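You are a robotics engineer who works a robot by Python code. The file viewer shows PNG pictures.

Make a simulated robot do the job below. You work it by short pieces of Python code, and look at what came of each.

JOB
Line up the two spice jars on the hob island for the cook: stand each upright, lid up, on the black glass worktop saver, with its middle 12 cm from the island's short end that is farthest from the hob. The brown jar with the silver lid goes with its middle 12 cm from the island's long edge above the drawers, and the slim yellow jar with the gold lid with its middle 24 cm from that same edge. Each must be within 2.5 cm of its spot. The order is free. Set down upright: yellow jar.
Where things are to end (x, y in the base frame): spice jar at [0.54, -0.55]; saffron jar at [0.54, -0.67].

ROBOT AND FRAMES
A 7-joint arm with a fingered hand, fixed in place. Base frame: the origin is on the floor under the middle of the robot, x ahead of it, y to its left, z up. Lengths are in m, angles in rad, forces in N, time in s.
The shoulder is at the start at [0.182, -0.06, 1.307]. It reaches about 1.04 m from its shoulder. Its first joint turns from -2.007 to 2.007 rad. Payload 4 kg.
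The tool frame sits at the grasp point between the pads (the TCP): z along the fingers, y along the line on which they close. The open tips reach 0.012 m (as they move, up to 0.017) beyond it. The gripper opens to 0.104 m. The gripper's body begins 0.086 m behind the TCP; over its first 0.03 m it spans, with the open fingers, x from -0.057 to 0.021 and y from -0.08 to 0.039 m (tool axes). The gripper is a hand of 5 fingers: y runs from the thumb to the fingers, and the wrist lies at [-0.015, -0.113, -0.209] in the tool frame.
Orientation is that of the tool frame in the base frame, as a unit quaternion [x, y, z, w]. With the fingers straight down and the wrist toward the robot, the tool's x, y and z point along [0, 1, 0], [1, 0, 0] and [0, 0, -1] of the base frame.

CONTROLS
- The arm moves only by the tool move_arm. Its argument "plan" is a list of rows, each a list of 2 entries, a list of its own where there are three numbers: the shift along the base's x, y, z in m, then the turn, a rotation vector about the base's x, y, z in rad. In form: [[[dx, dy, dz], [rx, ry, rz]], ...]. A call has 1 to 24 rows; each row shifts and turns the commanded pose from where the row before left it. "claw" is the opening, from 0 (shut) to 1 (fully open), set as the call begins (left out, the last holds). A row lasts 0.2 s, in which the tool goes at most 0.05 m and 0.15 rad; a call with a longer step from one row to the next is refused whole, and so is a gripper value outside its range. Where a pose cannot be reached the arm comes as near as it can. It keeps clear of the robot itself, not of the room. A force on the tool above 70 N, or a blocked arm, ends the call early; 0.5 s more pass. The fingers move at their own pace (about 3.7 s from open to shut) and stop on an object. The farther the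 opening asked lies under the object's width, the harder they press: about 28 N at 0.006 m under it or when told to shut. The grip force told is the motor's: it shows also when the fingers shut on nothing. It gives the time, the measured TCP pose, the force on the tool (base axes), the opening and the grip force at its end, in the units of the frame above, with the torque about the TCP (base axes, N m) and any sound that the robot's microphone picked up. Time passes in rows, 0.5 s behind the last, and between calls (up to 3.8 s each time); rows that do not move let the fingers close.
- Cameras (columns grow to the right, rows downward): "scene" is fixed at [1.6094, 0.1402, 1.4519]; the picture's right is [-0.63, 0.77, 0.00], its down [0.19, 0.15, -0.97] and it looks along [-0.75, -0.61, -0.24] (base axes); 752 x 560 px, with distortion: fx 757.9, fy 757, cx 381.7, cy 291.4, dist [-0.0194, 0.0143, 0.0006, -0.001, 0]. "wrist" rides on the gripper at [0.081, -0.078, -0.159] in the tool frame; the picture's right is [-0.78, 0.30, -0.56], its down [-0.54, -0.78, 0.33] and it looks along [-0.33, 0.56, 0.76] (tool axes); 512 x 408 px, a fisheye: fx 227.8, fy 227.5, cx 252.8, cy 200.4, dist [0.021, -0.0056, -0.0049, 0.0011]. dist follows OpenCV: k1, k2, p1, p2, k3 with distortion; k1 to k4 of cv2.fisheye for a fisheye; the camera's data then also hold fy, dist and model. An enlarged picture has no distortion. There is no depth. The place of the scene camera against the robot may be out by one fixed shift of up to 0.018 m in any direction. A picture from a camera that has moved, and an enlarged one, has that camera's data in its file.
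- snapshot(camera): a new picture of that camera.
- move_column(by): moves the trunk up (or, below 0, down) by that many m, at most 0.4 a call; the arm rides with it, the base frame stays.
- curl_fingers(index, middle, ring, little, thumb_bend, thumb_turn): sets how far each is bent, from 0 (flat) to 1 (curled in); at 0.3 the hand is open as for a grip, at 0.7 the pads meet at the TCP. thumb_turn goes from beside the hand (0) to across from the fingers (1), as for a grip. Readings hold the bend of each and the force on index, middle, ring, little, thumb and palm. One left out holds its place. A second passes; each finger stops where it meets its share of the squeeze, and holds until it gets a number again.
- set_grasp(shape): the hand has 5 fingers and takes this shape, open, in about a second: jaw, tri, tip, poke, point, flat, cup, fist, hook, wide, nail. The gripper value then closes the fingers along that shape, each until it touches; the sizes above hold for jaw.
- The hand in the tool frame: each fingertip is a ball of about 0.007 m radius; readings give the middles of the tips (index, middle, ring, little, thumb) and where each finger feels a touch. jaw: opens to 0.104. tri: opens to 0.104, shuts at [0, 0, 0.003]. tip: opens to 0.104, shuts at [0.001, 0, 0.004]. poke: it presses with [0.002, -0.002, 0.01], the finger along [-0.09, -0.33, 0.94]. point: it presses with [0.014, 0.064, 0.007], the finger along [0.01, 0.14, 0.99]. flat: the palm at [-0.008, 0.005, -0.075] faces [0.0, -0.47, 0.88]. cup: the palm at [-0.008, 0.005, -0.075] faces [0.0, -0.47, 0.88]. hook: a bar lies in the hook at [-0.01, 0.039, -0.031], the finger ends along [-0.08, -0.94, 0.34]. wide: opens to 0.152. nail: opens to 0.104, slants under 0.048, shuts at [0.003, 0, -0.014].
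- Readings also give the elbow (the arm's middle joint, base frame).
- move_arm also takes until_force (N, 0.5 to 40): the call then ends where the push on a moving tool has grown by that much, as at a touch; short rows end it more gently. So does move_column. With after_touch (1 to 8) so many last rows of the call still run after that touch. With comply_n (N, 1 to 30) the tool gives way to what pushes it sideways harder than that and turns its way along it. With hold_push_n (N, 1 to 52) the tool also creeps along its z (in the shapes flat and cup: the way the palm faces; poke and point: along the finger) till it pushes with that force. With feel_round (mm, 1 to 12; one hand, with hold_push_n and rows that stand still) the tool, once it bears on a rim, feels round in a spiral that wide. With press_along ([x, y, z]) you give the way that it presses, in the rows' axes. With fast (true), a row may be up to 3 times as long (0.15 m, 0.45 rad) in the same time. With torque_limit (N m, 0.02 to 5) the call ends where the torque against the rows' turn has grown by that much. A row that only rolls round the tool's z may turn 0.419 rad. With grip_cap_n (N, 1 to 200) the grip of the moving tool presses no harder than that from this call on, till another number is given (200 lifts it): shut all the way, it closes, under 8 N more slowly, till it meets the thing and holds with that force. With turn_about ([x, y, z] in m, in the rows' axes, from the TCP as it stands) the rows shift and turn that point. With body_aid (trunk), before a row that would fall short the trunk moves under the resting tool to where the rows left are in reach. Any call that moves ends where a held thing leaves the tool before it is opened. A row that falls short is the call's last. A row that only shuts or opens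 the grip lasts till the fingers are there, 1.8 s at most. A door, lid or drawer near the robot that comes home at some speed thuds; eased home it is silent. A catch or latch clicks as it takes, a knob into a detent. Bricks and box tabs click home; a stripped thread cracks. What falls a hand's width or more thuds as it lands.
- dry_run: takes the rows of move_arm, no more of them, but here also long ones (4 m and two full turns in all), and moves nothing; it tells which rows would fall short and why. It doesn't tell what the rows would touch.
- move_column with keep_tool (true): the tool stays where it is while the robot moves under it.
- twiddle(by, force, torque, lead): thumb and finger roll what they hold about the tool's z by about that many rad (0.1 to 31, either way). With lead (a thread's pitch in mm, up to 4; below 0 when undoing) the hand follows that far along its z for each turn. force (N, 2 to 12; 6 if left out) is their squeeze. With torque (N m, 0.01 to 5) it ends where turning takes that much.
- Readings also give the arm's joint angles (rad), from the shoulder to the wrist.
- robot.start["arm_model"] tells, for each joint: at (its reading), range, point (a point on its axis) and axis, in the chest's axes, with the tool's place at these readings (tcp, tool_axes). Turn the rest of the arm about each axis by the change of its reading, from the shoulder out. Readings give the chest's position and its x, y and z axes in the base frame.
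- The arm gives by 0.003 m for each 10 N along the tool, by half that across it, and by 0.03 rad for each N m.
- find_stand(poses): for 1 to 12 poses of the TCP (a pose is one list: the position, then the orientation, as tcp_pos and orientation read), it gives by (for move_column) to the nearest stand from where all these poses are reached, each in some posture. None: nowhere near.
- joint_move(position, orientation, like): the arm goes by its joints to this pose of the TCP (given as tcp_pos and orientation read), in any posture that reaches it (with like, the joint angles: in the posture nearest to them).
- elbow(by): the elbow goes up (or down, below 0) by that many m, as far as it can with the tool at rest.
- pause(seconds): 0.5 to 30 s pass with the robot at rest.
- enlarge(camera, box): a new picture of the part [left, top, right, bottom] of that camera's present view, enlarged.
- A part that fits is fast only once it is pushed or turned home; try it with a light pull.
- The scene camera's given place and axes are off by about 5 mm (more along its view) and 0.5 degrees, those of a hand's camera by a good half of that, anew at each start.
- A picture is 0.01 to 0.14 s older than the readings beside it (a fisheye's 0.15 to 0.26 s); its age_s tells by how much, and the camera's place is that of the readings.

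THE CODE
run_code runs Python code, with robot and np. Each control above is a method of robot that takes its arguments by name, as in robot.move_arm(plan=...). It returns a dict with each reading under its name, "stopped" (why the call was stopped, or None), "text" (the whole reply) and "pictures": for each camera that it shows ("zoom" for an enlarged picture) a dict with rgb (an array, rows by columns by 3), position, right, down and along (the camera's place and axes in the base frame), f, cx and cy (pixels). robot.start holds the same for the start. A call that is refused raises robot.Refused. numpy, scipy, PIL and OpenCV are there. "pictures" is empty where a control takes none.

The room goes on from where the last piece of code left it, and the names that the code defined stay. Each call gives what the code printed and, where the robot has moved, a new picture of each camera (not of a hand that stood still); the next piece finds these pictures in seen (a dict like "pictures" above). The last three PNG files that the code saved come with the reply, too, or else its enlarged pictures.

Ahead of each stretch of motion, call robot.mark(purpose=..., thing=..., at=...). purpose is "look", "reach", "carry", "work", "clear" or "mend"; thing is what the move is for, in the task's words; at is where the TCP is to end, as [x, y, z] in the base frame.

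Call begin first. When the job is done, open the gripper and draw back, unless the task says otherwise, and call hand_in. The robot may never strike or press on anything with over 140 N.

Request:
begin()

```text
The code runs in /workdir/runs/start0.
clock: 0.0
tcp_pos: [0.6996, -0.2326, 1.2915]
orientation: [0.707, 0.707, -0.001, 0.0]
wrist_force: [0.1, 0.3, 0.8]
wrist_torque: [-0.02, 0.01, -0.02]
grip_width: 0.1035
gripper_force: 0.1
shape: jaw
bend: [0.3, 0.3, 0.3, 0.3, 0.3, 0.97]
finger forces: [0.0, 0.1, 0.0, 0.1, 0.0, 0.1]
fingertips: [[0.0062, 0.0584, 0.0032], [-0.0114, 0.0593, 0.0034], [-0.0284, 0.0588, 0.0002], [-0.0422, 0.0573, -0.0188], [-0.0007, -0.0588, 0.0022]]
joint angles: [0.539, 0.22, 0.117, 2.049, 0.709, 0.358, -1.038]
elbow: [0.2948, -0.1233, 1.711]
trunk travel left (down, up): [-0.842, 0.068]
chest position: [0.1833, 0.0003, 1.3067]
chest axes: [[1.0, 0.0004, -0.0007], [-0.0004, 1.0, 0.0005], [0.0007, -0.0005, 1.0]]
at 0 s; pictures: scene, wrist
```

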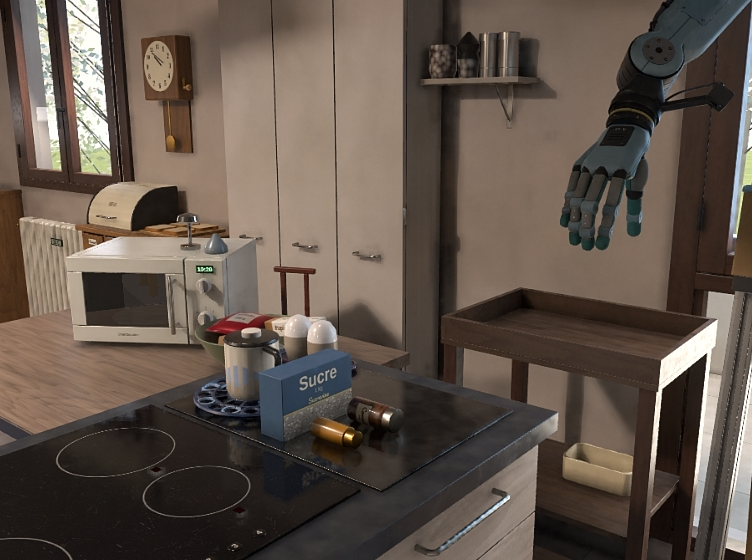

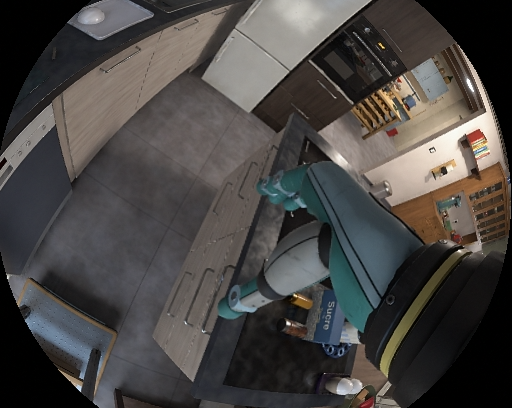

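```python
import pprint
from PIL import Image
s=robot.start
for k,v in s.items():
    if k not in('pictures','text'): print(k, v)
for c,p in s['pictures'].items():
    print(c,{k:v for k,v in p.items() if k!='rgb'})
z1=robot.enlarge(camera='scene',box=[290,370,420,467])
print({k:v for k,v in z1['pictures']['zoom'].items() if k!='rgb'}, z1['pictures']['zoom']['rgb'].shape)
z2=robot.enlarge(camera='scene',box=[150,270,570,560])
z3=robot.enlarge(camera='wrist',box=[250,260,370,360])
print({k:v for k,v in z3['pictures']['zoom'].items() if k!='rgb'})
```

```text
stopped None
clock 0.0
tcp_pos [0.6996, -0.2326, 1.2915]
orientation [0.707, 0.707, -0.001, 0.0]
wrist_force [0.1, 0.3, 0.8]
wrist_torque [-0.02, 0.01, -0.02]
grip_width 0.1035
gripper_force 0.1
shape jaw
bend [0.3, 0.3, 0.3, 0.3, 0.3, 0.97]
finger forces [0.0, 0.1, 0.0, 0.1, 0.0, 0.1]
fingertips [[0.0062, 0.0584, 0.0032], [-0.0114, 0.0593, 0.0034], [-0.0284, 0.0588, 0.0002], [-0.0422, 0.0573, -0.0188], [-0.0007, -0.0588, 0.0022]]
joint angles [0.539, 0.22, 0.117, 2.049, 0.709, 0.358, -1.038]
elbow [0.2948, -0.1233, 1.711]
trunk travel left (down, up) [-0.842, 0.068]
chest position [0.1833, 0.0003, 1.3067]
chest axes [[1.0, 0.0004, -0.0007], [-0.0004, 1.0, 0.0005], [0.0007, -0.0005, 1.0]]
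arm_model {'at': [0.53861, 0.21939, 0.11659, 2.04902, 0.7086, 0.35762, -1.03812], 'range': [[-1.95477, 1.95477], [-0.31416, 2.70526], [-2.56563, 2.56563], [0.03491, 2.56563], [-2.86234, 2.86234], [-2.00713, 2.00713], [-3.00197, 3.00197]], 'point': [[-0.0008, -0.0594, -0.0995], [-0.0009, -0.0593, 0.0005], [0.0228, -0.0735, 0.1247], [0.1138, -0.1224, 0.4058], [0.2218, -0.17, 0.3595], [0.4024, -0.2471, 0.1957], [0.4445, -0.2471, 0.1398]], 'axis': [[0.0007, -0.0005, -1.0], [0.513, 0.8584, -0.0001], [0.1862, -0.1112, 0.9762], [0.412, 0.9108, 0.0252], [0.7062, -0.3017, -0.6405], [0.6875, 0.5083, 0.5186], [0.6023, -0.0002, -0.7983]], 'slides': [False, False, False, False, False, False, False], 'tcp': [0.516, -0.2322, -0.0135], 'tool_axes': [[-0.0003, 1.0, -0.0005], [1.0, 0.0003, 0.0006], [0.0006, -0.0005, -1.0]]}
scene {'position': array([1.6094, 0.1402, 1.4519]), 'right': array([-0.6322,  0.7748,  0.    ]), 'down': array([ 0.1865,  0.1522, -0.9706]), 'along': array([-0.752 , -0.6136, -0.2407]), 'f': 757.9, 'cx': 381.7, 'cy': 291.4, 'fy': 757.0, 'dist': array([-0.0194,  0.0143,  0.0006, -0.001 ,  0.    ]), 'model': 'radial', 'age_s': 0.049}
wrist {'position': array([ 0.6208, -0.1528,  1.45  ]), 'right': array([ 0.2972, -0.7762,  0.5562]), 'down': array([-0.7766, -0.5353, -0.3321]), 'along': array([ 0.5554, -0.3332, -0.7618]), 'f': 227.8, 'cx': 252.8, 'cy': 200.4, 'fy': 227.5, 'dist': array([ 0.021 , -0.0056, -0.0049,  0.0011]), 'model': 'fisheye', 'age_s': 0.219}
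{'position': array([1.6094, 0.1402, 1.4519]), 'right': array([-0.6322,  0.7748,  0.    ]), 'down': array([ 0.1865,  0.1522, -0.9706]), 'along': array([-0.752 , -0.6136, -0.2407]), 'f': 4369.7, 'cx': 529.6, 'cy': -453.6, 'age_s': 0.049} (561, 752, 3)
{'position': array([ 0.6208, -0.1528,  1.45  ]), 'right': array([ 0.2972, -0.7762,  0.5562]), 'down': array([-0.7766, -0.5353, -0.3321]), 'along': array([ 0.5554, -0.3332, -0.7618]), 'f': 728.7, 'cx': 10.5, 'cy': -183.4, 'age_s': 0.219}
at 0 s; pictures: 002_zoom.png, 003_zoom.png, 004_zoom.png
```

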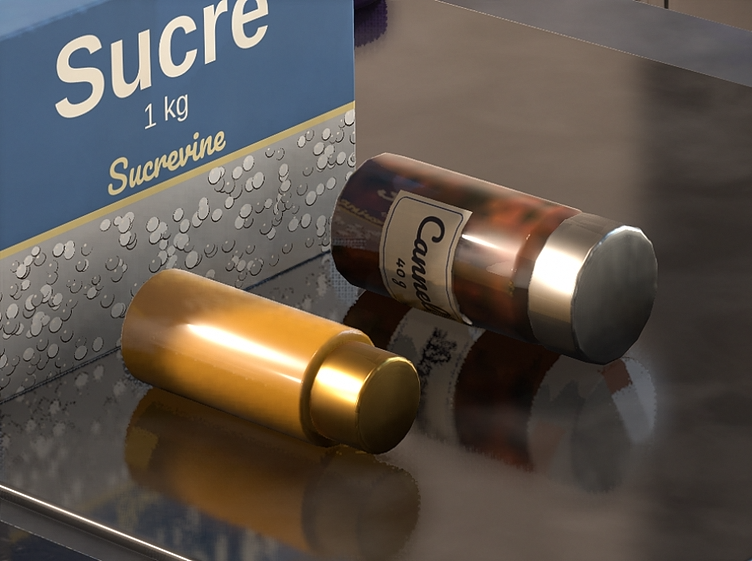

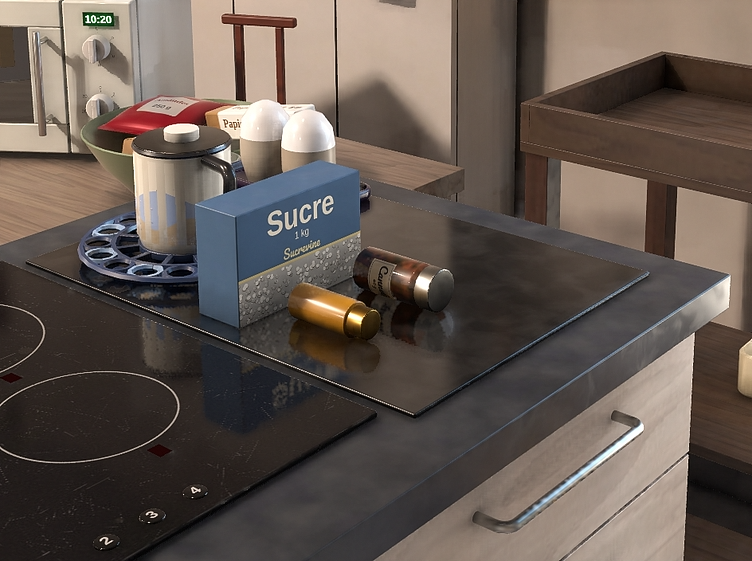

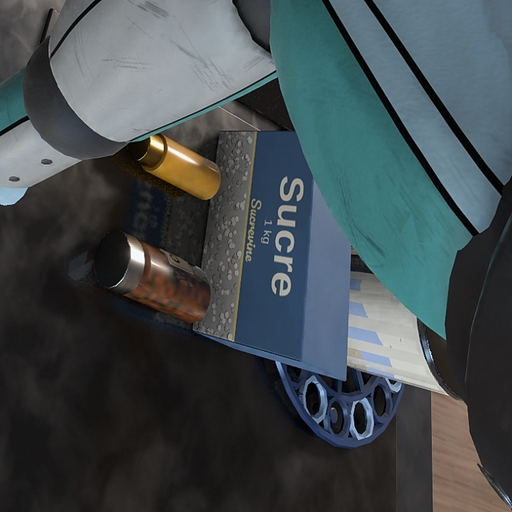

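```python
import cv2
from scipy.spatial.transform import Rotation as Rot
def ray(p,u,v):
    m=p.get('model')
    K=np.array([[p['f'],0,p['cx']],[0,p.get('fy',p['f']),p['cy']],[0,0,1]])
    pt=np.array([[[u,v]]],float)
    if m=='fisheye': x,y=cv2.fisheye.undistortPoints(pt,K,np.array(p['dist']))[0,0]
    elif m=='radial': x,y=cv2.undistortPoints(pt,K,np.array(p['dist']))[0,0]
    else: x,y=(u-p['cx'])/p['f'],(v-p['cy'])/p['f']
    d=x*np.array(p['right'])+y*np.array(p['down'])+np.array(p['along'])
    return np.array(p['position']),d/np.linalg.norm(d)
def proj(p,P):
    P=np.atleast_2d(P)-p['position']
    c=np.stack([P@p['right'],P@p['down'],P@p['along']],1)
    m=p.get('model')
    K=np.array([[p['f'],0,p['cx']],[0,p.get('fy',p['f']),p['cy']],[0,0,1]])
    if m=='fisheye': return cv2.fisheye.projectPoints(c[None],np.zeros(3),np.zeros(3),K,np.array(p['dist']))[0][0]
    if m=='radial': return cv2.projectPoints(c,np.zeros(3),np.zeros(3),K,np.array(p['dist']))[0][:,0]
    return np.stack([c[:,0]/c[:,2]*p['f']+p['cx'],c[:,1]/c[:,2]*p['f']+p['cy']],1)
def tri(*rs):
    A=np.zeros((3,3));b=np.zeros(3)
    for o,d in rs:
        M=np.eye(3)-np.outer(d,d);A+=M;b+=M@o
    P=np.linalg.solve(A,b)
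    return P.round(4),[round(float(np.linalg.norm(np.cross(P-o,d))),4) for o,d in rs]
def onz(r,z):
    o,d=r;return (o+d*(z-o[2])/d[2]).round(4)
Z1=z1['pictures']['zoom'];Z2=z2['pictures']['zoom'];Z3=z3['pictures']['zoom']
S0=s['pictures']['scene'];W0=s['pictures']['wrist']
print('box bottom near',tri(ray(Z2,240,328),ray(Z3,219,131)))
print('box top far',tri(ray(Z2,359,171),ray(Z3,302,363)))
print('silver lid',tri(ray(Z1,616,295),ray(Z3,110,260)))
z4=robot.enlarge(camera='wrist',box=[150,270,390,408]);Z4=z4['pictures']['zoom']
z5=robot.enlarge(camera='wrist',box=[275,285,325,345]);Z5=z5['pictures']['zoom']
z6=robot.enlarge(camera='scene',box=[330,330,570,510]);Z6=z6['pictures']['zoom']
```

```text
box bottom near (array([ 0.8338, -0.7004,  0.9238]), [0.0049, 0.0049])
box top far (array([ 0.6685, -0.7011,  1.0302]), [0.005, 0.005])
silver lid (array([ 0.6897, -0.5826,  0.9436]), [0.005, 0.005])
at 0 s; pictures: 005_zoom.png, 006_zoom.png, 007_zoom.png
```

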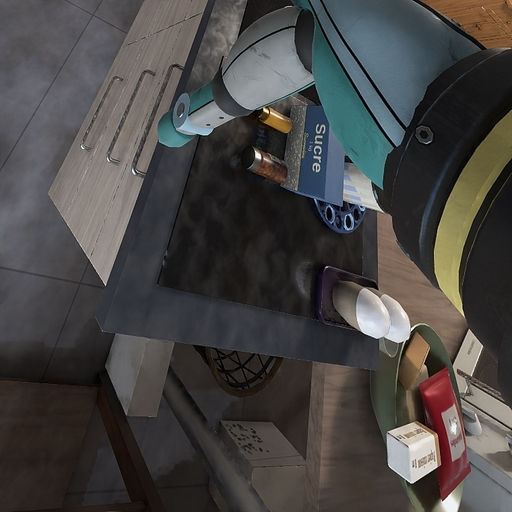

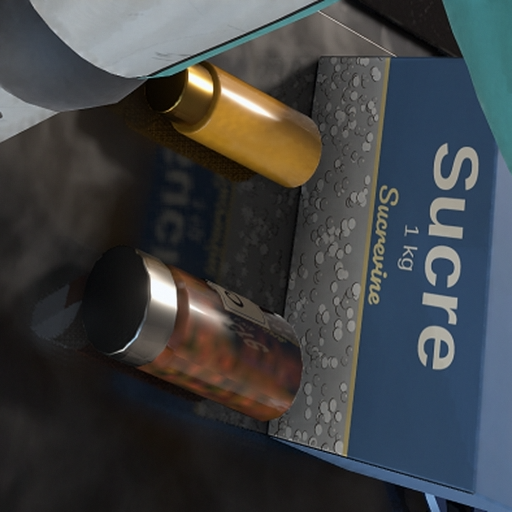

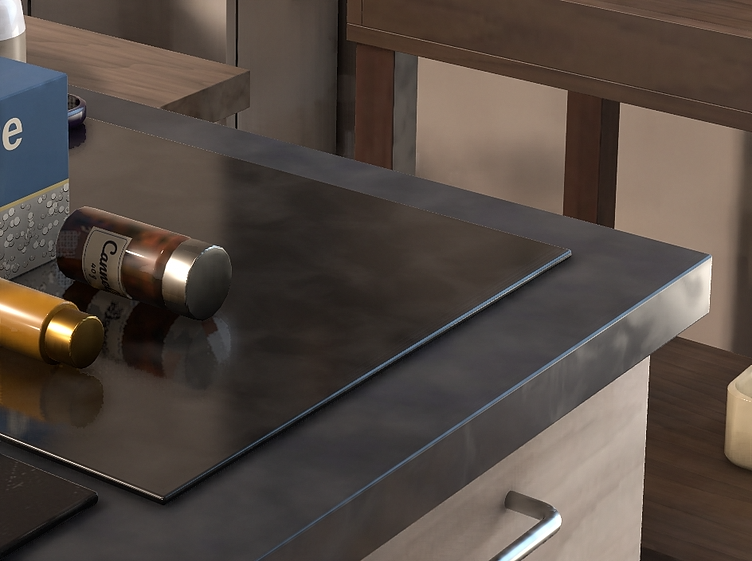

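```python
print('island corner',tri(ray(Z6,711,256),ray(Z4,102,332)))
print('glass corner',tri(ray(Z6,571,250),ray(Z4,158,284)))
z7=robot.enlarge(camera='scene',box=[540,170,670,267]);Z7=z7['pictures']['zoom']
def tips(r):
    R=Rot.from_quat(r['orientation']);return np.array(r['tcp_pos'])+R.apply(np.array(r['fingertips']))
def draw(p,P,name,rad=None,scale=1):
    im=np.ascontiguousarray(p['rgb']).copy()
    if scale!=1: im=cv2.resize(im,None,fx=scale,fy=scale,interpolation=cv2.INTER_CUBIC)
    for Q,(u,v) in zip(P,proj(p,P)):
        r=2 if rad is None else rad*p['f']/((Q-p['position'])@p['along'])*scale
        cv2.circle(im,(int(round(u*scale)),int(round(v*scale))),int(r),(255,0,0),1)
    Image.fromarray(im).save(name)
T=tips(s);print(T,proj(Z7,T))
draw(Z7,T,'a.png',0.007)
draw(W0,T,'b.png',0.007,2)
```

```text
island corner (array([ 0.431 , -0.4205,  0.9171]), [0.0067, 0.0067])
glass corner (array([ 0.489 , -0.4789,  0.9247]), [0.0065, 0.0065])
[[ 0.75799541 -0.22640459  1.28820863]
 [ 0.75889514 -0.24400486  1.28803226]
 [ 0.75839969 -0.26100031  1.291257  ]
 [ 0.75692658 -0.27477342  1.3102786 ]
 [ 0.64079695 -0.23330305  1.28938416]] [[312.33308553 433.14204515]
 [231.17136637 424.98987313]
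 [158.31025516 400.64984398]
 [107.0008394  304.75798508]
 [499.50029712 352.90644699]]
at 0 s; pictures: a.png, b.png
```

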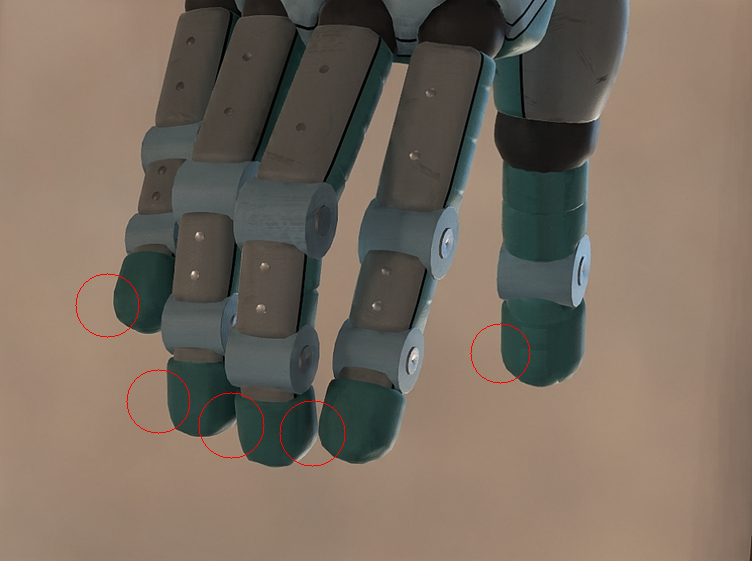

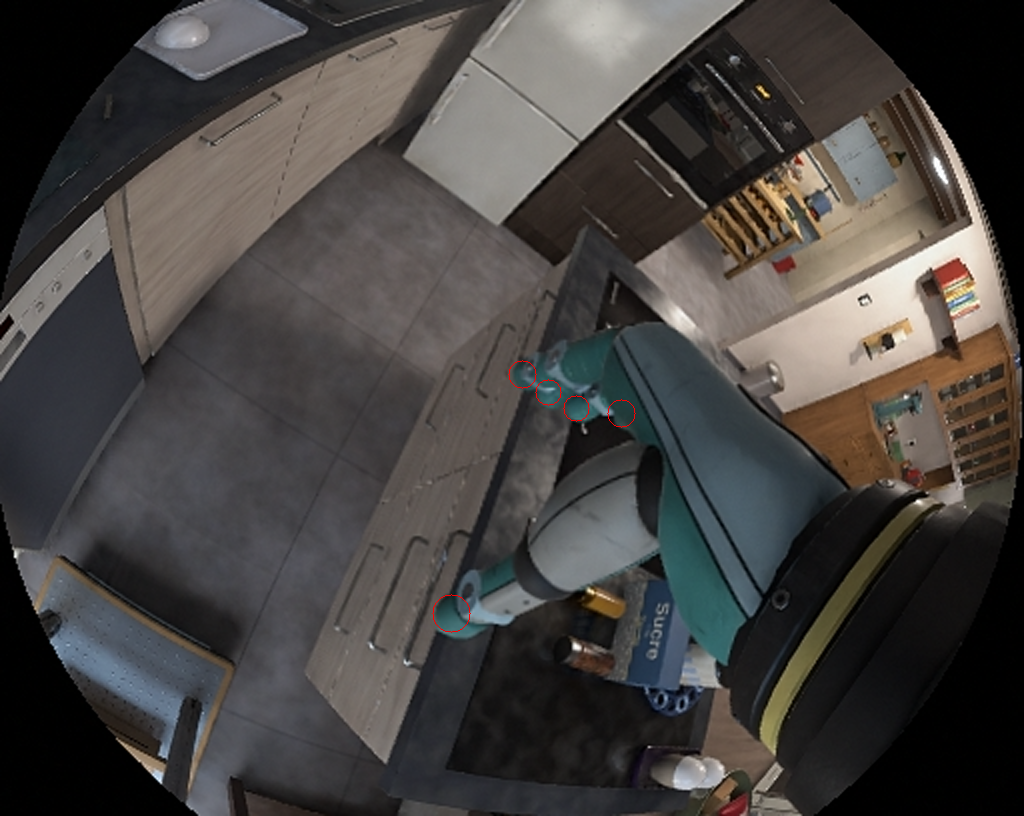

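```python
z8=robot.enlarge(camera='scene',box=[245,340,385,445]);Z8=z8['pictures']['zoom']
z9=robot.enlarge(camera='wrist',box=[295,280,365,355]);Z9=z9['pictures']['zoom']
z10=robot.enlarge(camera='wrist',box=[300,355,375,408]);Z10=z10['pictures']['zoom']
```

```text
at 0 s; pictures: 009_zoom.png, 010_zoom.png, 011_zoom.png
```

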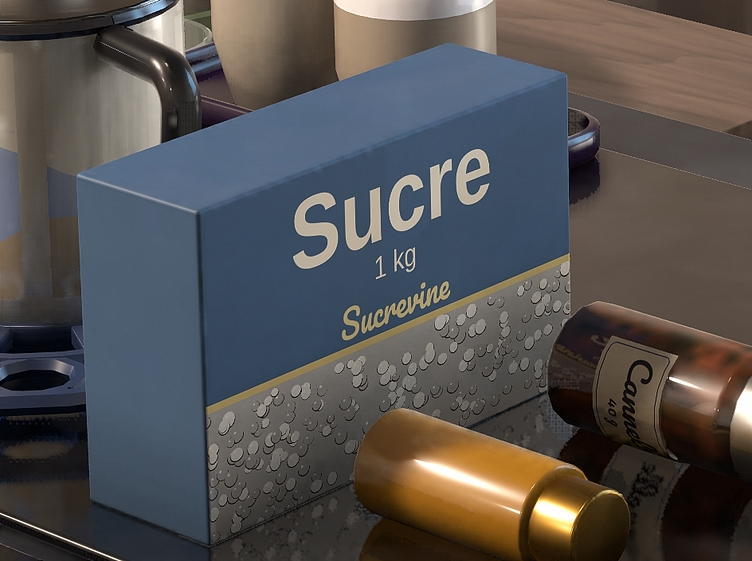

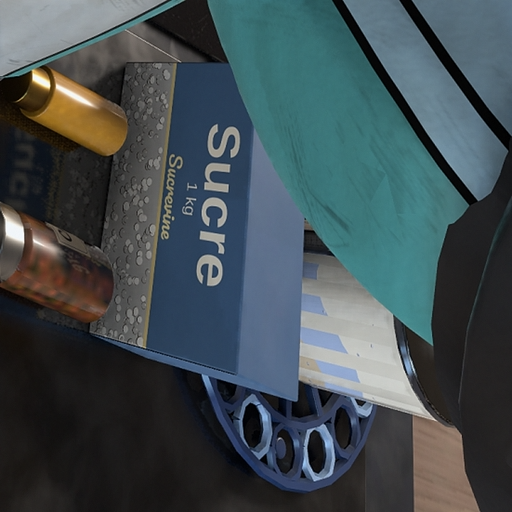

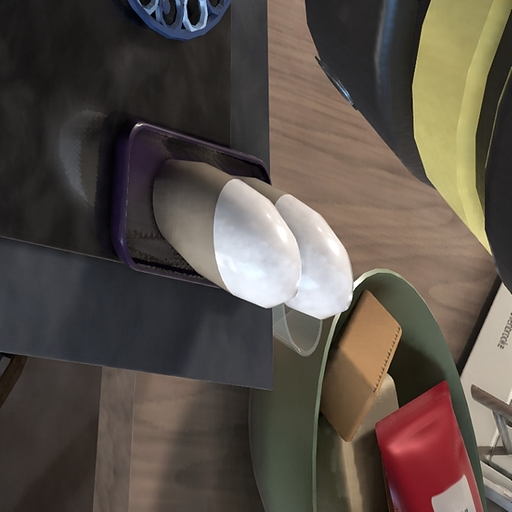

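```python
z11=robot.enlarge(camera='wrist',box=[180,360,245,408]);Z11=z11['pictures']['zoom']
z12=robot.enlarge(camera='scene',box=[265,300,395,397]);Z12=z12['pictures']['zoom']
z13=robot.enlarge(camera='scene',box=[520,0,752,270]);Z13=z13['pictures']['zoom']
```

```text
at 0 s; pictures: 012_zoom.png, 013_zoom.png, 014_zoom.png
```

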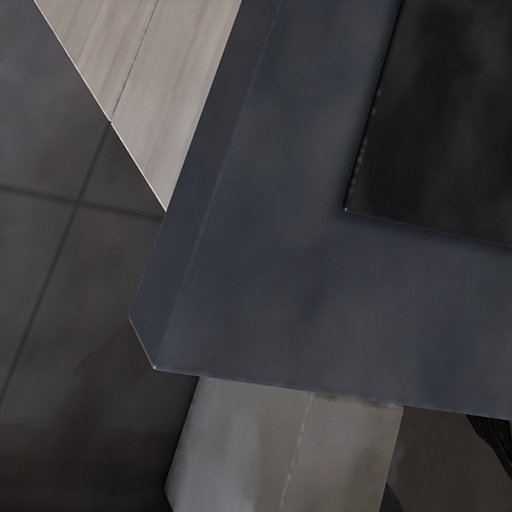

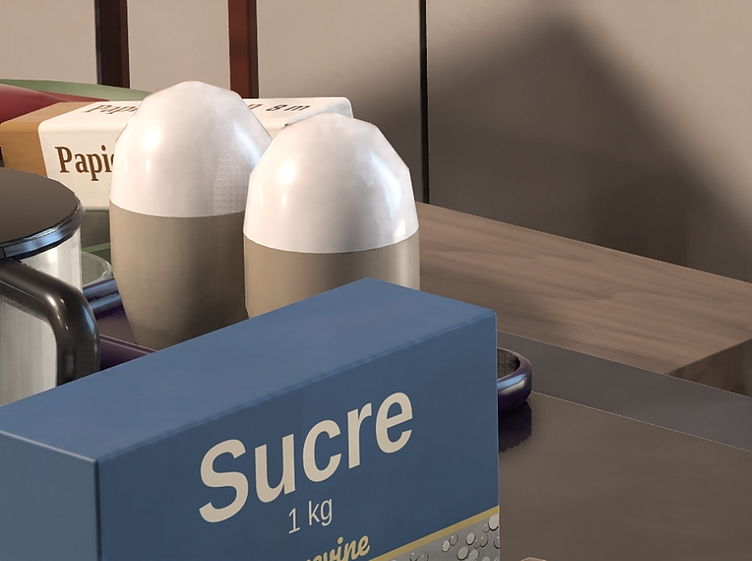

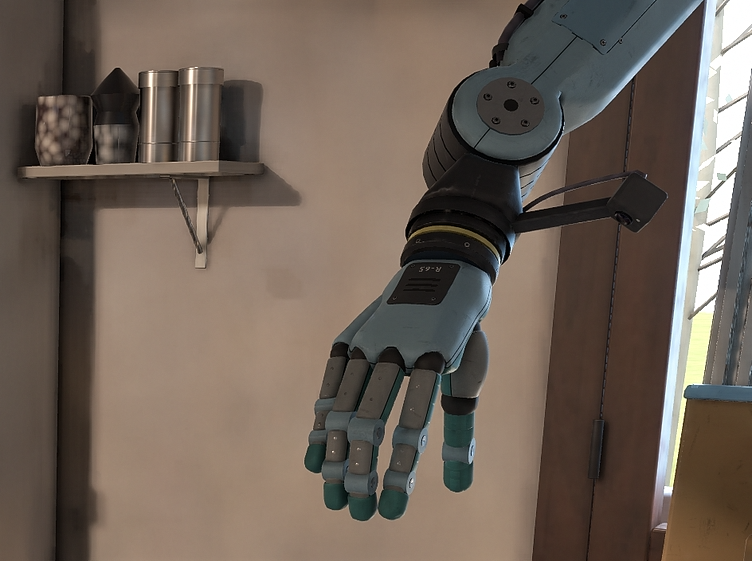

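```python
from scipy.optimize import least_squares
def adj(p,dp,dr):
    q=dict(p);R=Rot.from_rotvec(dr);q['position']=np.array(p['position'])+dp
    for k in('right','down','along'):q[k]=R.apply(p[k])
    return q
pts={
'isl':((Z6,711.5,256),(Z11,155,369)),
'islb':((Z6,709,313),(Z11,130,319)),
'gl':((Z6,571,250),(Z11,345,209)),
'bnb':((Z8,211,547),(Z9,126,63)),
'bny':((Z8,207,410),(Z9,175,63)),
'bfy':((Z8,569,257),(Z9,145,349)),
'bft':((Z8,566,73),(Z9,237,375)),
'bft2':((Z8,447,43),(Z9,298,401)),
'lid':((Z1,616,295),(Z5,113,300)),
}
names=list(pts)
tipobs=np.array([[359,428],[276,431],[201,402],[146,300],[543,352]])
P0=np.array([tri(ray(*a),ray(*b))[0] for a,b in pts.values()])
def res(x):
    ds,rs,dw,rw=x[:3],x[3:6],x[6:9],x[9:12];P=x[12:].reshape(-1,3);r=[]
    D=dict(zip(names,P))
    for Q,(a,b) in zip(P,pts.values()):
        r+=list((proj(adj(a[0],ds,rs),Q)[0]-a[1:])/a[0]['f']/0.0006)
        r+=list((proj(adj(b[0],dw,rw),Q)[0]-b[1:])/b[0]['f']/0.0015)
    r+=list(((proj(adj(Z7,ds,rs),T)-tipobs)/8).ravel())
    r+=list(ds/0.009)+list(rs/0.006)+list(dw/0.002)+list(rw/0.004)
    r+=[(D['isl'][0]-0.42)/0.004,(D['isl'][1]+0.43)/0.004,(D['gl'][2]-D['bnb'][2])/0.0007,(D['bny'][2]-D['bfy'][2])/0.0005,(D['bft'][2]-D['bft2'][2])/0.0007]
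    r+=list((D['bnb']-D['bny'])[:2]/0.0007)+list((D['bft']-D['bfy'])[:2]/0.0007)
    return np.array(r)
o=least_squares(res,np.r_[np.zeros(12),P0.ravel()],x_scale=0.01)
print(o.x[:12].round(4),o.cost)
for n,Q in zip(names,o.x[12:].reshape(-1,3)):print(n,Q.round(4))
print(o.fun.round(1))
C=np.linalg.inv(o.jac.T@o.jac);print(np.sqrt(np.diag(C)).round(4))
cal=o.x[:12].copy()
```

```text
[ 0.0015 -0.0037 -0.0012 -0.0035 -0.001   0.0047 -0.0016  0.0006  0.0004
  0.0015  0.0048 -0.0026] 4.730722223477204
isl [ 0.4248 -0.4299  0.9102]
islb [ 0.4249 -0.4295  0.8747]
gl [ 0.4814 -0.4899  0.9163]
bnb [ 0.8327 -0.7131  0.9163]
bny [ 0.8326 -0.713   0.9607]
bfy [ 0.666  -0.7143  0.9605]
bft [ 0.666  -0.7144  1.0245]
bft2 [ 0.6665 -0.768   1.0243]
lid [ 0.6878 -0.5935  0.9373]
[-0.3 -0.  -0.3  0.1 -0.3 -0.2 -0.3 -0.   0.4  0.2  0.4  0.  -0.  -0.3
 -0.5  0.1 -0.3  0.5  0.   0.2 -0.1 -0.6 -0.1 -0.1  0.1  0.3  0.1 -0.
  0.1 -0.1  0.1 -0.1  0.2  0.2  0.3  0.  -0.2  0.5 -0.1 -0.9  0.1 -0.3
  0.5  0.5 -0.  -0.1  0.2 -0.4 -0.1 -0.6 -0.2  0.8 -0.8  0.3  0.2  0.4
  1.2 -0.6  1.2  0.  -0.   0.3  0.2  0.2 -0.1 -0.  -0.1]
[0.0063 0.0047 0.004  0.0036 0.0032 0.0037 0.0018 0.0017 0.0017 0.0029
 0.0031 0.0035 0.0028 0.0023 0.0036 0.0029 0.0024 0.0039 0.0027 0.0026
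 0.0036 0.0028 0.004  0.0037 0.0028 0.004  0.0035 0.0026 0.0039 0.0035
 0.0025 0.0039 0.0032 0.0027 0.0043 0.0032 0.0024 0.0031 0.0034]
at 0 s; pictures: none, as the robot has not moved
```

```python
def sc(p):return adj(p,cal[:3],cal[3:6])
def wc(p):return adj(p,cal[6:9],cal[9:12])
ZG=0.916
def circ(c,a,r,n=180):
    a=a/np.linalg.norm(a);u=np.cross(a,[0.123,0.3,0.9]);u/=np.linalg.norm(u);v=np.cross(a,u);t=np.linspace(0,2*np.pi,n)
    return c+r*(np.outer(np.cos(t),u)+np.outer(np.sin(t),v))
def dline(r,c,a):
    o,d=r;n=np.cross(d,a);return abs((c-o)@n)/np.linalg.norm(n)
def dcirc(r,c,a,rad):
    o,d=r;P=circ(c,a,rad,1500);return np.linalg.norm(np.cross(P-o,d),axis=1).min()
A=sc(Z1);B=wc(Z5)
obs={'brown':dict(side=[(A,450,171),(A,550,201),(A,400,301),(A,500,334),(B,220,280),(B,200,390)],
  top=[(A,657,275),(A,627,226),(A,572,315),(A,603,364),(A,590,251),(A,641,335),(B,82,310),(B,115,246),(B,146,290),(B,110,354)],
  bot=[(A,331,240),(A,345,186),(A,370,159),(A,340,272),(B,302,370),(B,290,408)]),
 'yellow':dict(side=[(A,220,281),(A,320,316),(A,180,394),(A,280,431),(B,260,87),(B,240,164)],
  top=[(A,420,392),(A,396,357),(A,357,420),(A,380,454),(A,370,375),(A,408,432),(B,146,95),(B,163,113),(B,185,85)],
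  bot=[(A,121,340),(A,132,298),(A,155,273),(A,128,370),(B,322,150),(B,310,178)])}
J={}
for n,ob in obs.items():
    def rr(x):
        cx,cy,yaw,L,r,rl,zg=x;a=np.array([np.cos(yaw),np.sin(yaw),0]);c=np.array([cx,cy,zg+r])
        return np.array([dline(ray(*q),c,a)-r for q in ob['side']]+[dcirc(ray(*q),c+a*L/2,a,rl) for q in ob['top']]+[dcirc(ray(*q),c-a*L/2,a,r) for q in ob['bot']]+[(zg-ZG)*1])*1000
    o=least_squares(rr,[0.69,-0.64,1.57,0.1,0.022,0.022,ZG] if n=='brown' else [0.79,-0.65,1.57,0.09,0.017,0.014,ZG],x_scale=0.01,diff_step=1e-4)
    print(n,o.x.round(4),np.degrees(o.x[2]),o.fun.round(1));J[n]=o.x
def overlay(p,Ps,name,scale=1):
    im=np.ascontiguousarray(p['rgb']).copy()
    if scale!=1: im=cv2.resize(im,None,fx=scale,fy=scale,interpolation=cv2.INTER_CUBIC)
    for P in Ps: cv2.polylines(im,[np.round(proj(p,P)*scale).astype(np.int32)],False,(0,255,0),1)
    Image.fromarray(im).save(name)
Ps=[]
for n,(cx,cy,yaw,L,r,rl,zg) in J.items():
    a=np.array([np.cos(yaw),np.sin(yaw),0]);c=np.array([cx,cy,zg+r]);Ps+=[circ(c+a*L/2,a,rl),circ(c-a*L/2,a,r)]
    print(n,c+a*L/2,c-a*L/2)
overlay(A,Ps,'a.png');overlay(B,Ps,'b.png')
print('shaker1 top',tri(ray(sc(Z12),330,115),ray(wc(Z10),285,275)),'shaker2',tri(ray(sc(Z12),192,84),ray(wc(Z10),340,290)))
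print('tray',onz(ray(wc(Z10),130,124),0.93),onz(ray(wc(Z10),120,262),0.93))
print('trivet',onz(ray(wc(Z9),300,490),0.925),onz(ray(wc(Z9),225,440),0.925))
```

```text
brown [ 0.6898 -0.6386  1.5917  0.0908  0.0209  0.0202  0.9169] 91.1955484306619 [-0.4 -0.4 -0.4 -0.2  1.2 -0.9  0.   0.2  0.1  0.   0.7  0.4  0.2  0.5
  1.   0.3  0.2  0.   0.2  0.7  0.1  1.3  0.9]
yellow [ 0.782  -0.6506  1.6708  0.0976  0.0159  0.0133  0.9176] 95.72923493720072 [ 3.5  1.6 -1.8  0.  -0.8  4.1  0.5  0.4  1.5  1.   1.1  0.6  0.3  2.3
  0.4  5.6  4.8  3.9  1.3  7.1  0.4  1.6]
brown [ 0.68880509 -0.59319771  0.93777731] [ 0.69069883 -0.68394073  0.93777731]
yellow [ 0.77717172 -0.60209315  0.93348192] [ 0.78691432 -0.69920002  0.93348192]
shaker1 top (array([ 0.5185, -0.9236,  1.0123]), [0.0042, 0.0042]) shaker2 (array([ 0.5173, -0.9959,  1.0112]), [0.0039, 0.0039])
tray [ 0.5631 -0.8491  0.93  ] [ 0.4857 -0.8472  0.93  ]
trivet [ 0.6291 -0.917   0.925 ] [ 0.6396 -0.838   0.925 ]
at 0 s; pictures: a.png, b.png
```

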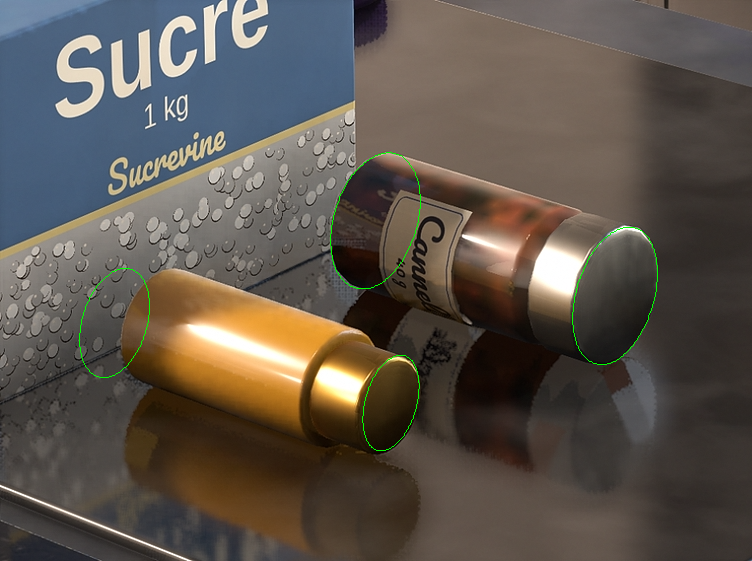

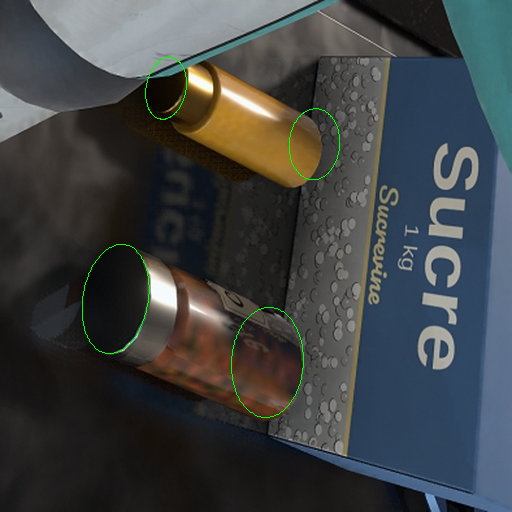

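```python
n='yellow';ob=obs[n]
o=least_squares(rr,[0.779,-0.643,1.57,0.083,0.017,0.013,ZG],x_scale=0.01,diff_step=1e-4)
print(n,o.x.round(4),np.degrees(o.x[2]),o.fun.round(1));J[n]=o.x
Ps=[]
for n,(cx,cy,yaw,L,r,rl,zg) in J.items():
    a=np.array([np.cos(yaw),np.sin(yaw),0]);c=np.array([cx,cy,zg+r]);Ps+=[circ(c+a*L/2,a,rl),circ(c-a*L/2,a,r)]
    print(n,c+a*L/2,c-a*L/2)
overlay(A,Ps,'a.png');overlay(B,Ps,'b.png')
am=s['arm_model'];q0=np.array(am['at']);rng=np.array(am['range']);AP=np.array(am['point']);AX=np.array(am['axis']);AX/=np.linalg.norm(AX,axis=1)[:,None]
chest0=np.array(s['chest position'])
def fk(q,dz=0):
    R=np.eye(3);t=np.zeros(3);js=[]
    for i in range(7):
        js.append(R@AP[i]+t)
        Ri=cv2.Rodrigues(AX[i]*(q[i]-q0[i]))[0]
        t=t+R@(AP[i]-Ri@AP[i]);R=R@Ri
    c=chest0+[0,0,dz]
    return R@np.array(am['tcp'])+t+c,R@np.array(am['tool_axes']).T,np.array(js)+c
print(fk(q0))
p,R,js=fk(q0);print('joints in tool',((js-p)@R).round(3))
```

```text
yellow [ 0.7796 -0.644   1.5801  0.0856  0.0171  0.0135  0.9167] 90.53035966795755 [-0.1 -0.3 -0.5 -0.4  0.6  0.   0.   0.1  0.3  0.3  0.2  0.2  0.6  0.2
  0.1  0.1  0.1  0.1  0.1  0.   0.1  0.7]
brown [ 0.68880509 -0.59319771  0.93777731] [ 0.69069883 -0.68394073  0.93777731]
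yellow [ 0.77920091 -0.60119604  0.93381374] [ 0.77999368 -0.68683844  0.93381374]
(array([ 0.6993, -0.2319,  1.2932]), array([[-3.e-04,  1.e+00,  6.e-04],
       [ 1.e+00,  3.e-04, -5.e-04],
       [-5.e-04,  6.e-04, -1.e+00]]), array([[ 0.1825, -0.0591,  1.2072],
       [ 0.1824, -0.059 ,  1.3072],
       [ 0.2061, -0.0732,  1.4314],
       [ 0.2971, -0.1221,  1.7125],
       [ 0.4051, -0.1697,  1.6662],
       [ 0.5857, -0.2468,  1.5024],
       [ 0.6278, -0.2468,  1.4465]]))
joints in tool [[ 0.173 -0.517  0.086]
 [ 0.173 -0.517 -0.014]
 [ 0.159 -0.493 -0.139]
 [ 0.11  -0.402 -0.42 ]
 [ 0.062 -0.294 -0.373]
 [-0.015 -0.113 -0.209]
 [-0.015 -0.071 -0.153]]
at 0 s; pictures: a.png, b.png
```

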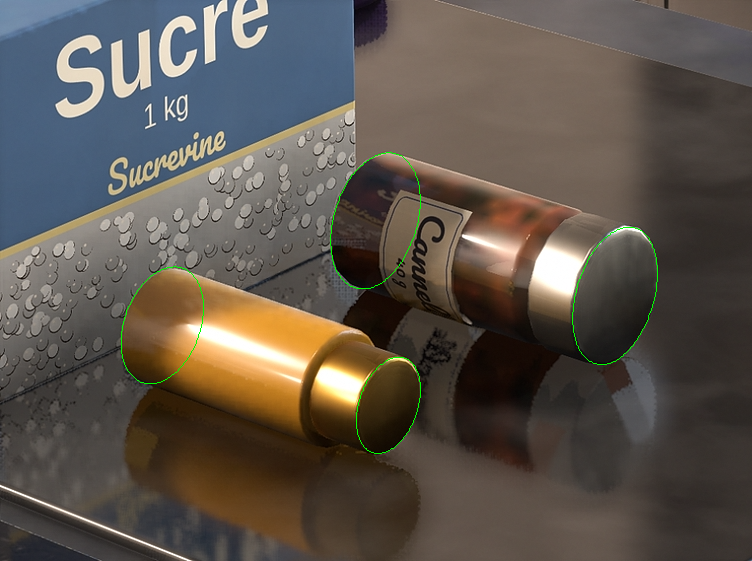

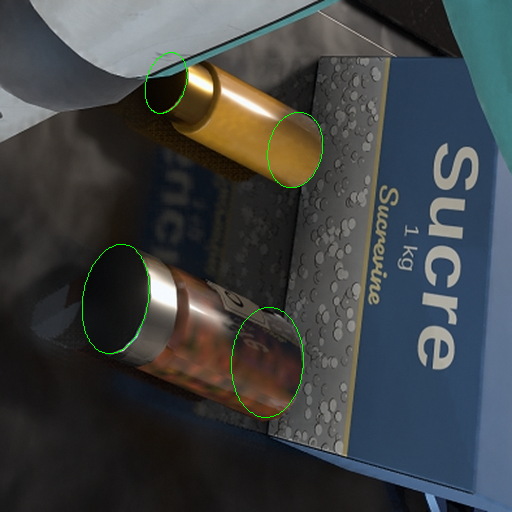

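```python
def Rpick(th,yaw=0):
    c,s_=np.cos(th),np.sin(th)
    return Rot.from_rotvec([0,0,yaw])*Rot.from_matrix(np.array([[0,c,-s_],[1,0,0],[0,-s_,-c]]).T)
def Rplace(th,phi): return Rot.from_rotvec([0,0,phi-np.pi/2])*Rot.from_rotvec([np.pi/2,0,0])*Rpick(th)
def rows(poses):
    return [[list(map(float,b[0]-a[0])),list(map(float,(b[1]*a[1].inv()).as_rotvec()))] for a,b in zip(poses[:-1],poses[1:])]
def pose(r):return np.array(r['tcp_pos']),Rot.from_quat(r['orientation'])
th=np.radians(30)
def ik(p,R,qi):
    def f(q):
        a,M,_=fk(q);return np.r_[(a-p)*100,(Rot.from_matrix(M)*R.inv()).as_rotvec()*30,(q-qi)*0.3]
    o=least_squares(f,np.clip(qi,rng[:,0]+1e-3,rng[:,1]-1e-3),bounds=(rng[:,0],rng[:,1]));return o.x,np.abs(o.fun[:6]).max()
for phi in (30,15,0,-20):
    Rp=Rplace(th,np.radians(phi))
    W=[pose(s),(np.array([0.78,-0.60,1.0]),Rpick(th)),(np.array([0.78,-0.633,0.94]),Rpick(th)),(np.array([0.76,-0.59,1.06]),Rpick(th)),(np.array([0.54,-0.65,1.05]),Rp),(np.array([0.54,-0.67,0.97]),Rp),(np.array([0.54,-0.55,0.97]),Rp)]
    print(phi,robot.dry_run(plan=rows(W))['text'])
    q=q0
    for p,R in W[1:]:
        q,e=ik(p,R,q);print('  ',q.round(2),round(e,3),fk(q)[2][[3,5]].round(2).tolist())
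z14=robot.enlarge(camera='wrist',box=[60,330,220,408]);Z14=z14['pictures']['zoom']
for z in (0.8,0.9,1.0):print(z,[onz(ray(sc(S0),*u),z).tolist() for u in [(660,362),(717,320),(441,316),(521,289)]], onz(ray(wc(Z4),103,370),z))
```

```text
30 every row is in reach
fingertips at the last pose, as now bent (base frame): [[0.573, -0.598, 0.975], [0.567, -0.602, 0.96], [0.557, -0.608, 0.947], [0.535, -0.619, 0.943], [0.511, -0.498, 0.97]]
   [ 0.92  1.13  0.28  1.37  0.23 -0.13 -1.32] 0.005 [[0.43, -0.37, 1.45], [0.67, -0.51, 1.19]]
   [ 0.96  1.29  0.32  1.2   0.17 -0.1  -1.35] 0.001 [[0.43, -0.39, 1.39], [0.67, -0.54, 1.13]]
   [ 0.94  0.99  0.28  1.5   0.24 -0.11 -1.31] 0.001 [[0.41, -0.36, 1.51], [0.65, -0.5, 1.25]]
   [ 1.93  1.4   0.94  1.56  0.82  0.33 -1.09] 0.004 [[0.06, -0.47, 1.35], [0.32, -0.65, 1.14]]
   [ 1.87  1.55  0.87  1.38  0.78  0.41 -1.12] 0.001 [[0.09, -0.47, 1.29], [0.32, -0.67, 1.06]]
   [ 1.95  1.49  0.84  1.79  1.58  0.32 -1.99] 0.023 [[0.05, -0.46, 1.31], [0.32, -0.55, 1.06]]
15 every row is in reach
fingertips at the last pose, as now bent (base frame): [[0.56, -0.605, 0.975], [0.552, -0.608, 0.96], [0.541, -0.611, 0.947], [0.517, -0.615, 0.943], [0.526, -0.493, 0.97]]
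   [ 0.92  1.13  0.28  1.37  0.23 -0.13 -1.32] 0.005 [[0.43, -0.37, 1.45], [0.67, -0.51, 1.19]]
   [ 0.96  1.29  0.32  1.2   0.17 -0.1  -1.35] 0.001 [[0.43, -0.39, 1.39], [0.67, -0.54, 1.13]]
   [ 0.94  0.99  0.28  1.5   0.24 -0.11 -1.31] 0.001 [[0.41, -0.36, 1.51], [0.65, -0.5, 1.25]]
   [ 1.58  1.1   0.36  1.75  2.06  0.72 -1.78] 0.014 [[0.19, -0.45, 1.47], [0.33, -0.59, 1.14]]
   [ 1.55  1.28  0.33  1.58  2.02  0.74 -1.79] 0.001 [[0.2, -0.48, 1.39], [0.33, -0.61, 1.06]]
   [ 1.51  1.21  0.3   1.95  2.3   0.94 -2.11] 0.003 [[0.22, -0.47, 1.42], [0.33, -0.49, 1.06]]
0 every row is in reach
fingertips at the last pose, as now bent (base frame): [[0.545, -0.608, 0.975], [0.537, -0.609, 0.96], [0.525, -0.609, 0.947], [0.501, -0.607, 0.943], [0.541, -0.491, 0.97]]
   [ 0.92  1.13  0.28  1.37  0.23 -0.13 -1.32] 0.005 [[0.43, -0.37, 1.45], [0.67, -0.51, 1.19]]
   [ 0.96  1.29  0.32  1.2   0.17 -0.1  -1.35] 0.001 [[0.43, -0.39, 1.39], [0.67, -0.54, 1.13]]
   [ 0.94  0.99  0.28  1.5   0.24 -0.11 -1.31] 0.001 [[0.41, -0.36, 1.51], [0.65, -0.5, 1.25]]
   [ 1.95  1.38  0.96  1.9  -0.24 -0.56  0.21] 0.014 [[0.06, -0.46, 1.36], [0.35, -0.54, 1.14]]
   [ 1.94  1.57  0.94  1.73 -0.38 -0.52  0.21] 0.001 [[0.06, -0.47, 1.28], [0.35, -0.56, 1.06]]
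   [ 1.95  1.55  0.87  2.06 -0.35 -0.83  0.14] 0.002 [[0.05, -0.46, 1.29], [0.35, -0.44, 1.06]]
-20 every row is in reach
fingertips at the last pose, as now bent (base frame): [[0.525, -0.607, 0.975], [0.517, -0.605, 0.96], [0.506, -0.601, 0.947], [0.484, -0.591, 0.943], [0.561, -0.495, 0.97]]
   [ 0.92  1.13  0.28  1.37  0.23 -0.13 -1.32] 0.005 [[0.43, -0.37, 1.45], [0.67, -0.51, 1.19]]
   [ 0.96  1.29  0.32  1.2   0.17 -0.1  -1.35] 0.001 [[0.43, -0.39, 1.39], [0.67, -0.54, 1.13]]
   [ 0.94  0.99  0.28  1.5   0.24 -0.11 -1.31] 0.001 [[0.41, -0.36, 1.51], [0.65, -0.5, 1.25]]
   [ 1.94  1.52  1.1   2.    0.07 -1.03 -0.04] 0.005 [[0.06, -0.47, 1.31], [0.4, -0.48, 1.14]]
   [ 1.91  1.66  1.03  1.84 -0.07 -0.97 -0.  ] 0.001 [[0.07, -0.47, 1.25], [0.4, -0.5, 1.06]]
   [ 1.92  1.71  0.98  2.13 -0.13 -1.28 -0.01] 0.001 [[0.07, -0.46, 1.23], [0.4, -0.38, 1.06]]
0.8 [[-0.2864, -0.4913, 0.8], [-0.7918, -0.495, 0.8], [-0.2917, -1.1902, 0.8], [-0.7705, -1.1728, 0.8]] [ 0.3448 -0.51    0.8   ]
0.9 [[0.0052, -0.3948, 0.9], [-0.4226, -0.398, 0.9], [0.0006, -0.9863, 0.9], [-0.4046, -0.9716, 0.9]] [ 0.387 -0.455  0.9  ]
1.0 [[0.2967, -0.2983, 1.0], [-0.0534, -0.3009, 1.0], [0.293, -0.7825, 1.0], [-0.0386, -0.7704, 1.0]] [ 0.4291 -0.4     1.    ]
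at 0 s; pictures: scene, wrist, 019_zoom.png
```

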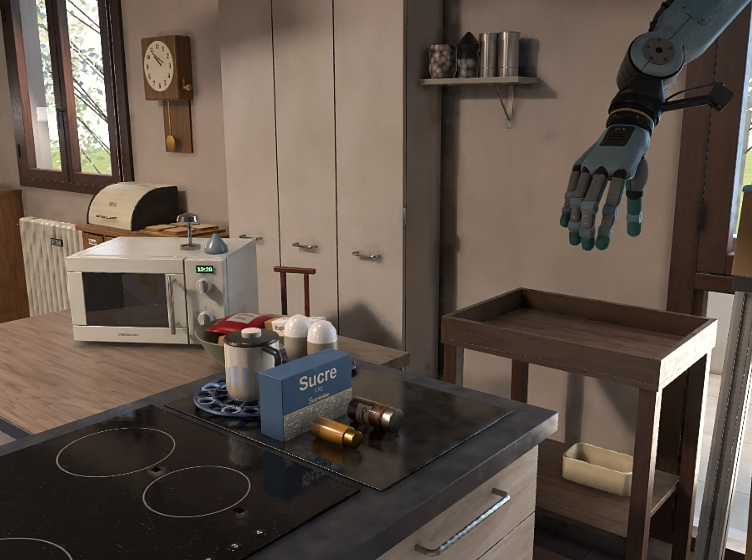

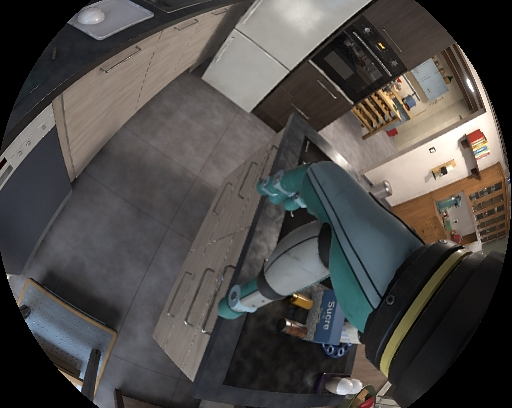

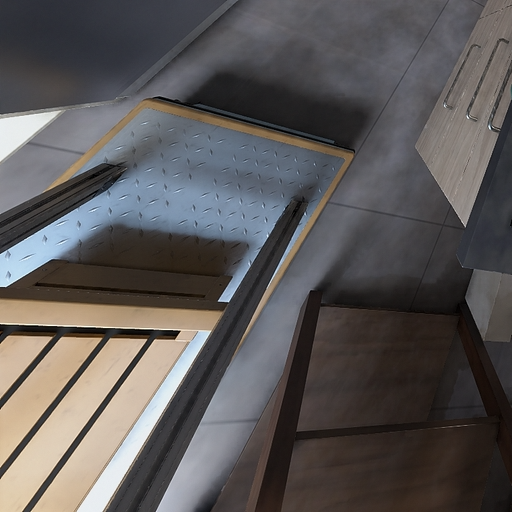

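```python
def bez(P,t):
    P=[np.array(p,float) for p in P]
    while len(P)>1:P=[(1-t)*a+t*b for a,b in zip(P[:-1],P[1:])]
    return P[0]
def sm(t):t=np.clip(t,0,1);return t*t*(3-2*t)
def path(cur,ctrl,R1,r0=0,r1=1,v=0.035,w=0.12,nmin=3):
    p0,R0=cur;rv=(R1*R0.inv()).as_rotvec();ts=np.linspace(0,1,400)
    P=np.array([bez([p0]+list(ctrl),t) for t in ts]);f=sm((ts-r0)/(r1-r0))
    c=np.r_[0,np.cumsum(np.maximum(np.linalg.norm(np.diff(P,axis=0),axis=1)/v,np.diff(f)*np.linalg.norm(rv)/w)+1e-9)]
    n=nmin
    while True:
        sp=np.array([min(1,(i+1)/2.5,(n-i)/3) for i in range(n)])
        if sp.sum()>=c[-1]:break
        n+=1
    tt=np.interp(np.r_[0,np.cumsum(sp)]/sp.sum()*c[-1],c,ts)
    return [(bez([p0]+list(ctrl),t),Rot.from_rotvec(rv*sm((t-r0)/(r1-r0)))*R0) for t in tt]
def show(r):print(r['text'])
Ry=Rpick(th,np.radians(0.5))
hov=np.array([0.78,-0.607,0.99])
robot.mark(purpose='reach',thing='yellow jar',at=[0.78,-0.633,0.94])
r=robot.set_grasp(shape='tri');show(r)
W=path(pose(r),[[0.76,-0.48,1.25],[0.78,-0.57,1.07],hov],Ry,0,0.8,v=0.042)
print(len(W))
r=robot.move_arm(plan=rows(W),claw=0.6);show(r)
za=robot.enlarge(camera='scene',box=[280,330,440,460])['pictures']['zoom']
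zb=robot.enlarge(camera='wrist',box=[170,160,350,340])['pictures']['zoom']
```

```text
clock: 0.9
tcp_pos: [0.6998, -0.2328, 1.2916]
orientation: [0.707, 0.707, -0.001, -0.001]
wrist_force: [-0.6, -0.2, -0.2]
wrist_torque: [-0.03, -0.01, -0.01]
grip_width: 0.1022
gripper_force: 0.0
shape: tri
bend: [0.31, 0.3, 0.92, 0.92, 0.3, 0.97]
finger forces: [0.0, 0.1, 0.0, 0.0, 0.1, 0.0]
fingertips: [[0.009, 0.058, 0.003], [-0.0085, 0.0587, 0.0039], [-0.0248, -0.0086, -0.0495], [-0.0363, -0.0092, -0.055], [-0.0007, -0.0588, 0.0022]]
joint angles: [0.538, 0.22, 0.115, 2.047, 0.707, 0.358, -1.035]
elbow: [0.2948, -0.1233, 1.711]
trunk travel left (down, up): [-0.842, 0.068]
chest position: [0.1833, 0.0002, 1.3067]
chest axes: [[1.0, 0.0, -0.0007], [0.0, 1.0, 0.0005], [0.0007, -0.0005, 1.0]]
15
clock: 5.0
tcp_pos: [0.7804, -0.6079, 0.9892]
orientation: [0.679, 0.687, -0.181, 0.185]
wrist_force: [-0.2, -0.5, 1.0]
wrist_torque: [-0.05, 0.01, -0.01]
grip_width: 0.0627
gripper_force: 0.1
shape: tri
bend: [0.46, 0.46, 0.95, 0.96, 0.46, 0.99]
finger forces: [0.1, 0.1, 0.0, 0.0, 0.0, 0.0]
fingertips: [[0.0092, 0.0377, 0.004], [-0.0091, 0.0374, 0.004], [-0.0247, -0.0071, -0.0553], [-0.0369, -0.0082, -0.0614], [0.0004, -0.0392, 0.0031]]
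joint angles: [0.988, 1.171, 0.386, 1.346, 0.487, -0.143, -1.676]
elbow: [0.4167, -0.3893, 1.4358]
joints allow a turn about the tool's z of: [2.618, -1.222]
trunk travel left (down, up): [-0.842, 0.068]
chest position: [0.1829, 0.0, 1.3052]
chest axes: [[1.0, 0.0, -0.0008], [0.0, 1.0, 0.0012], [0.0008, -0.0012, 1.0]]
at 5 s; pictures: scene, wrist, 023_zoom.png, 024_zoom.png
```

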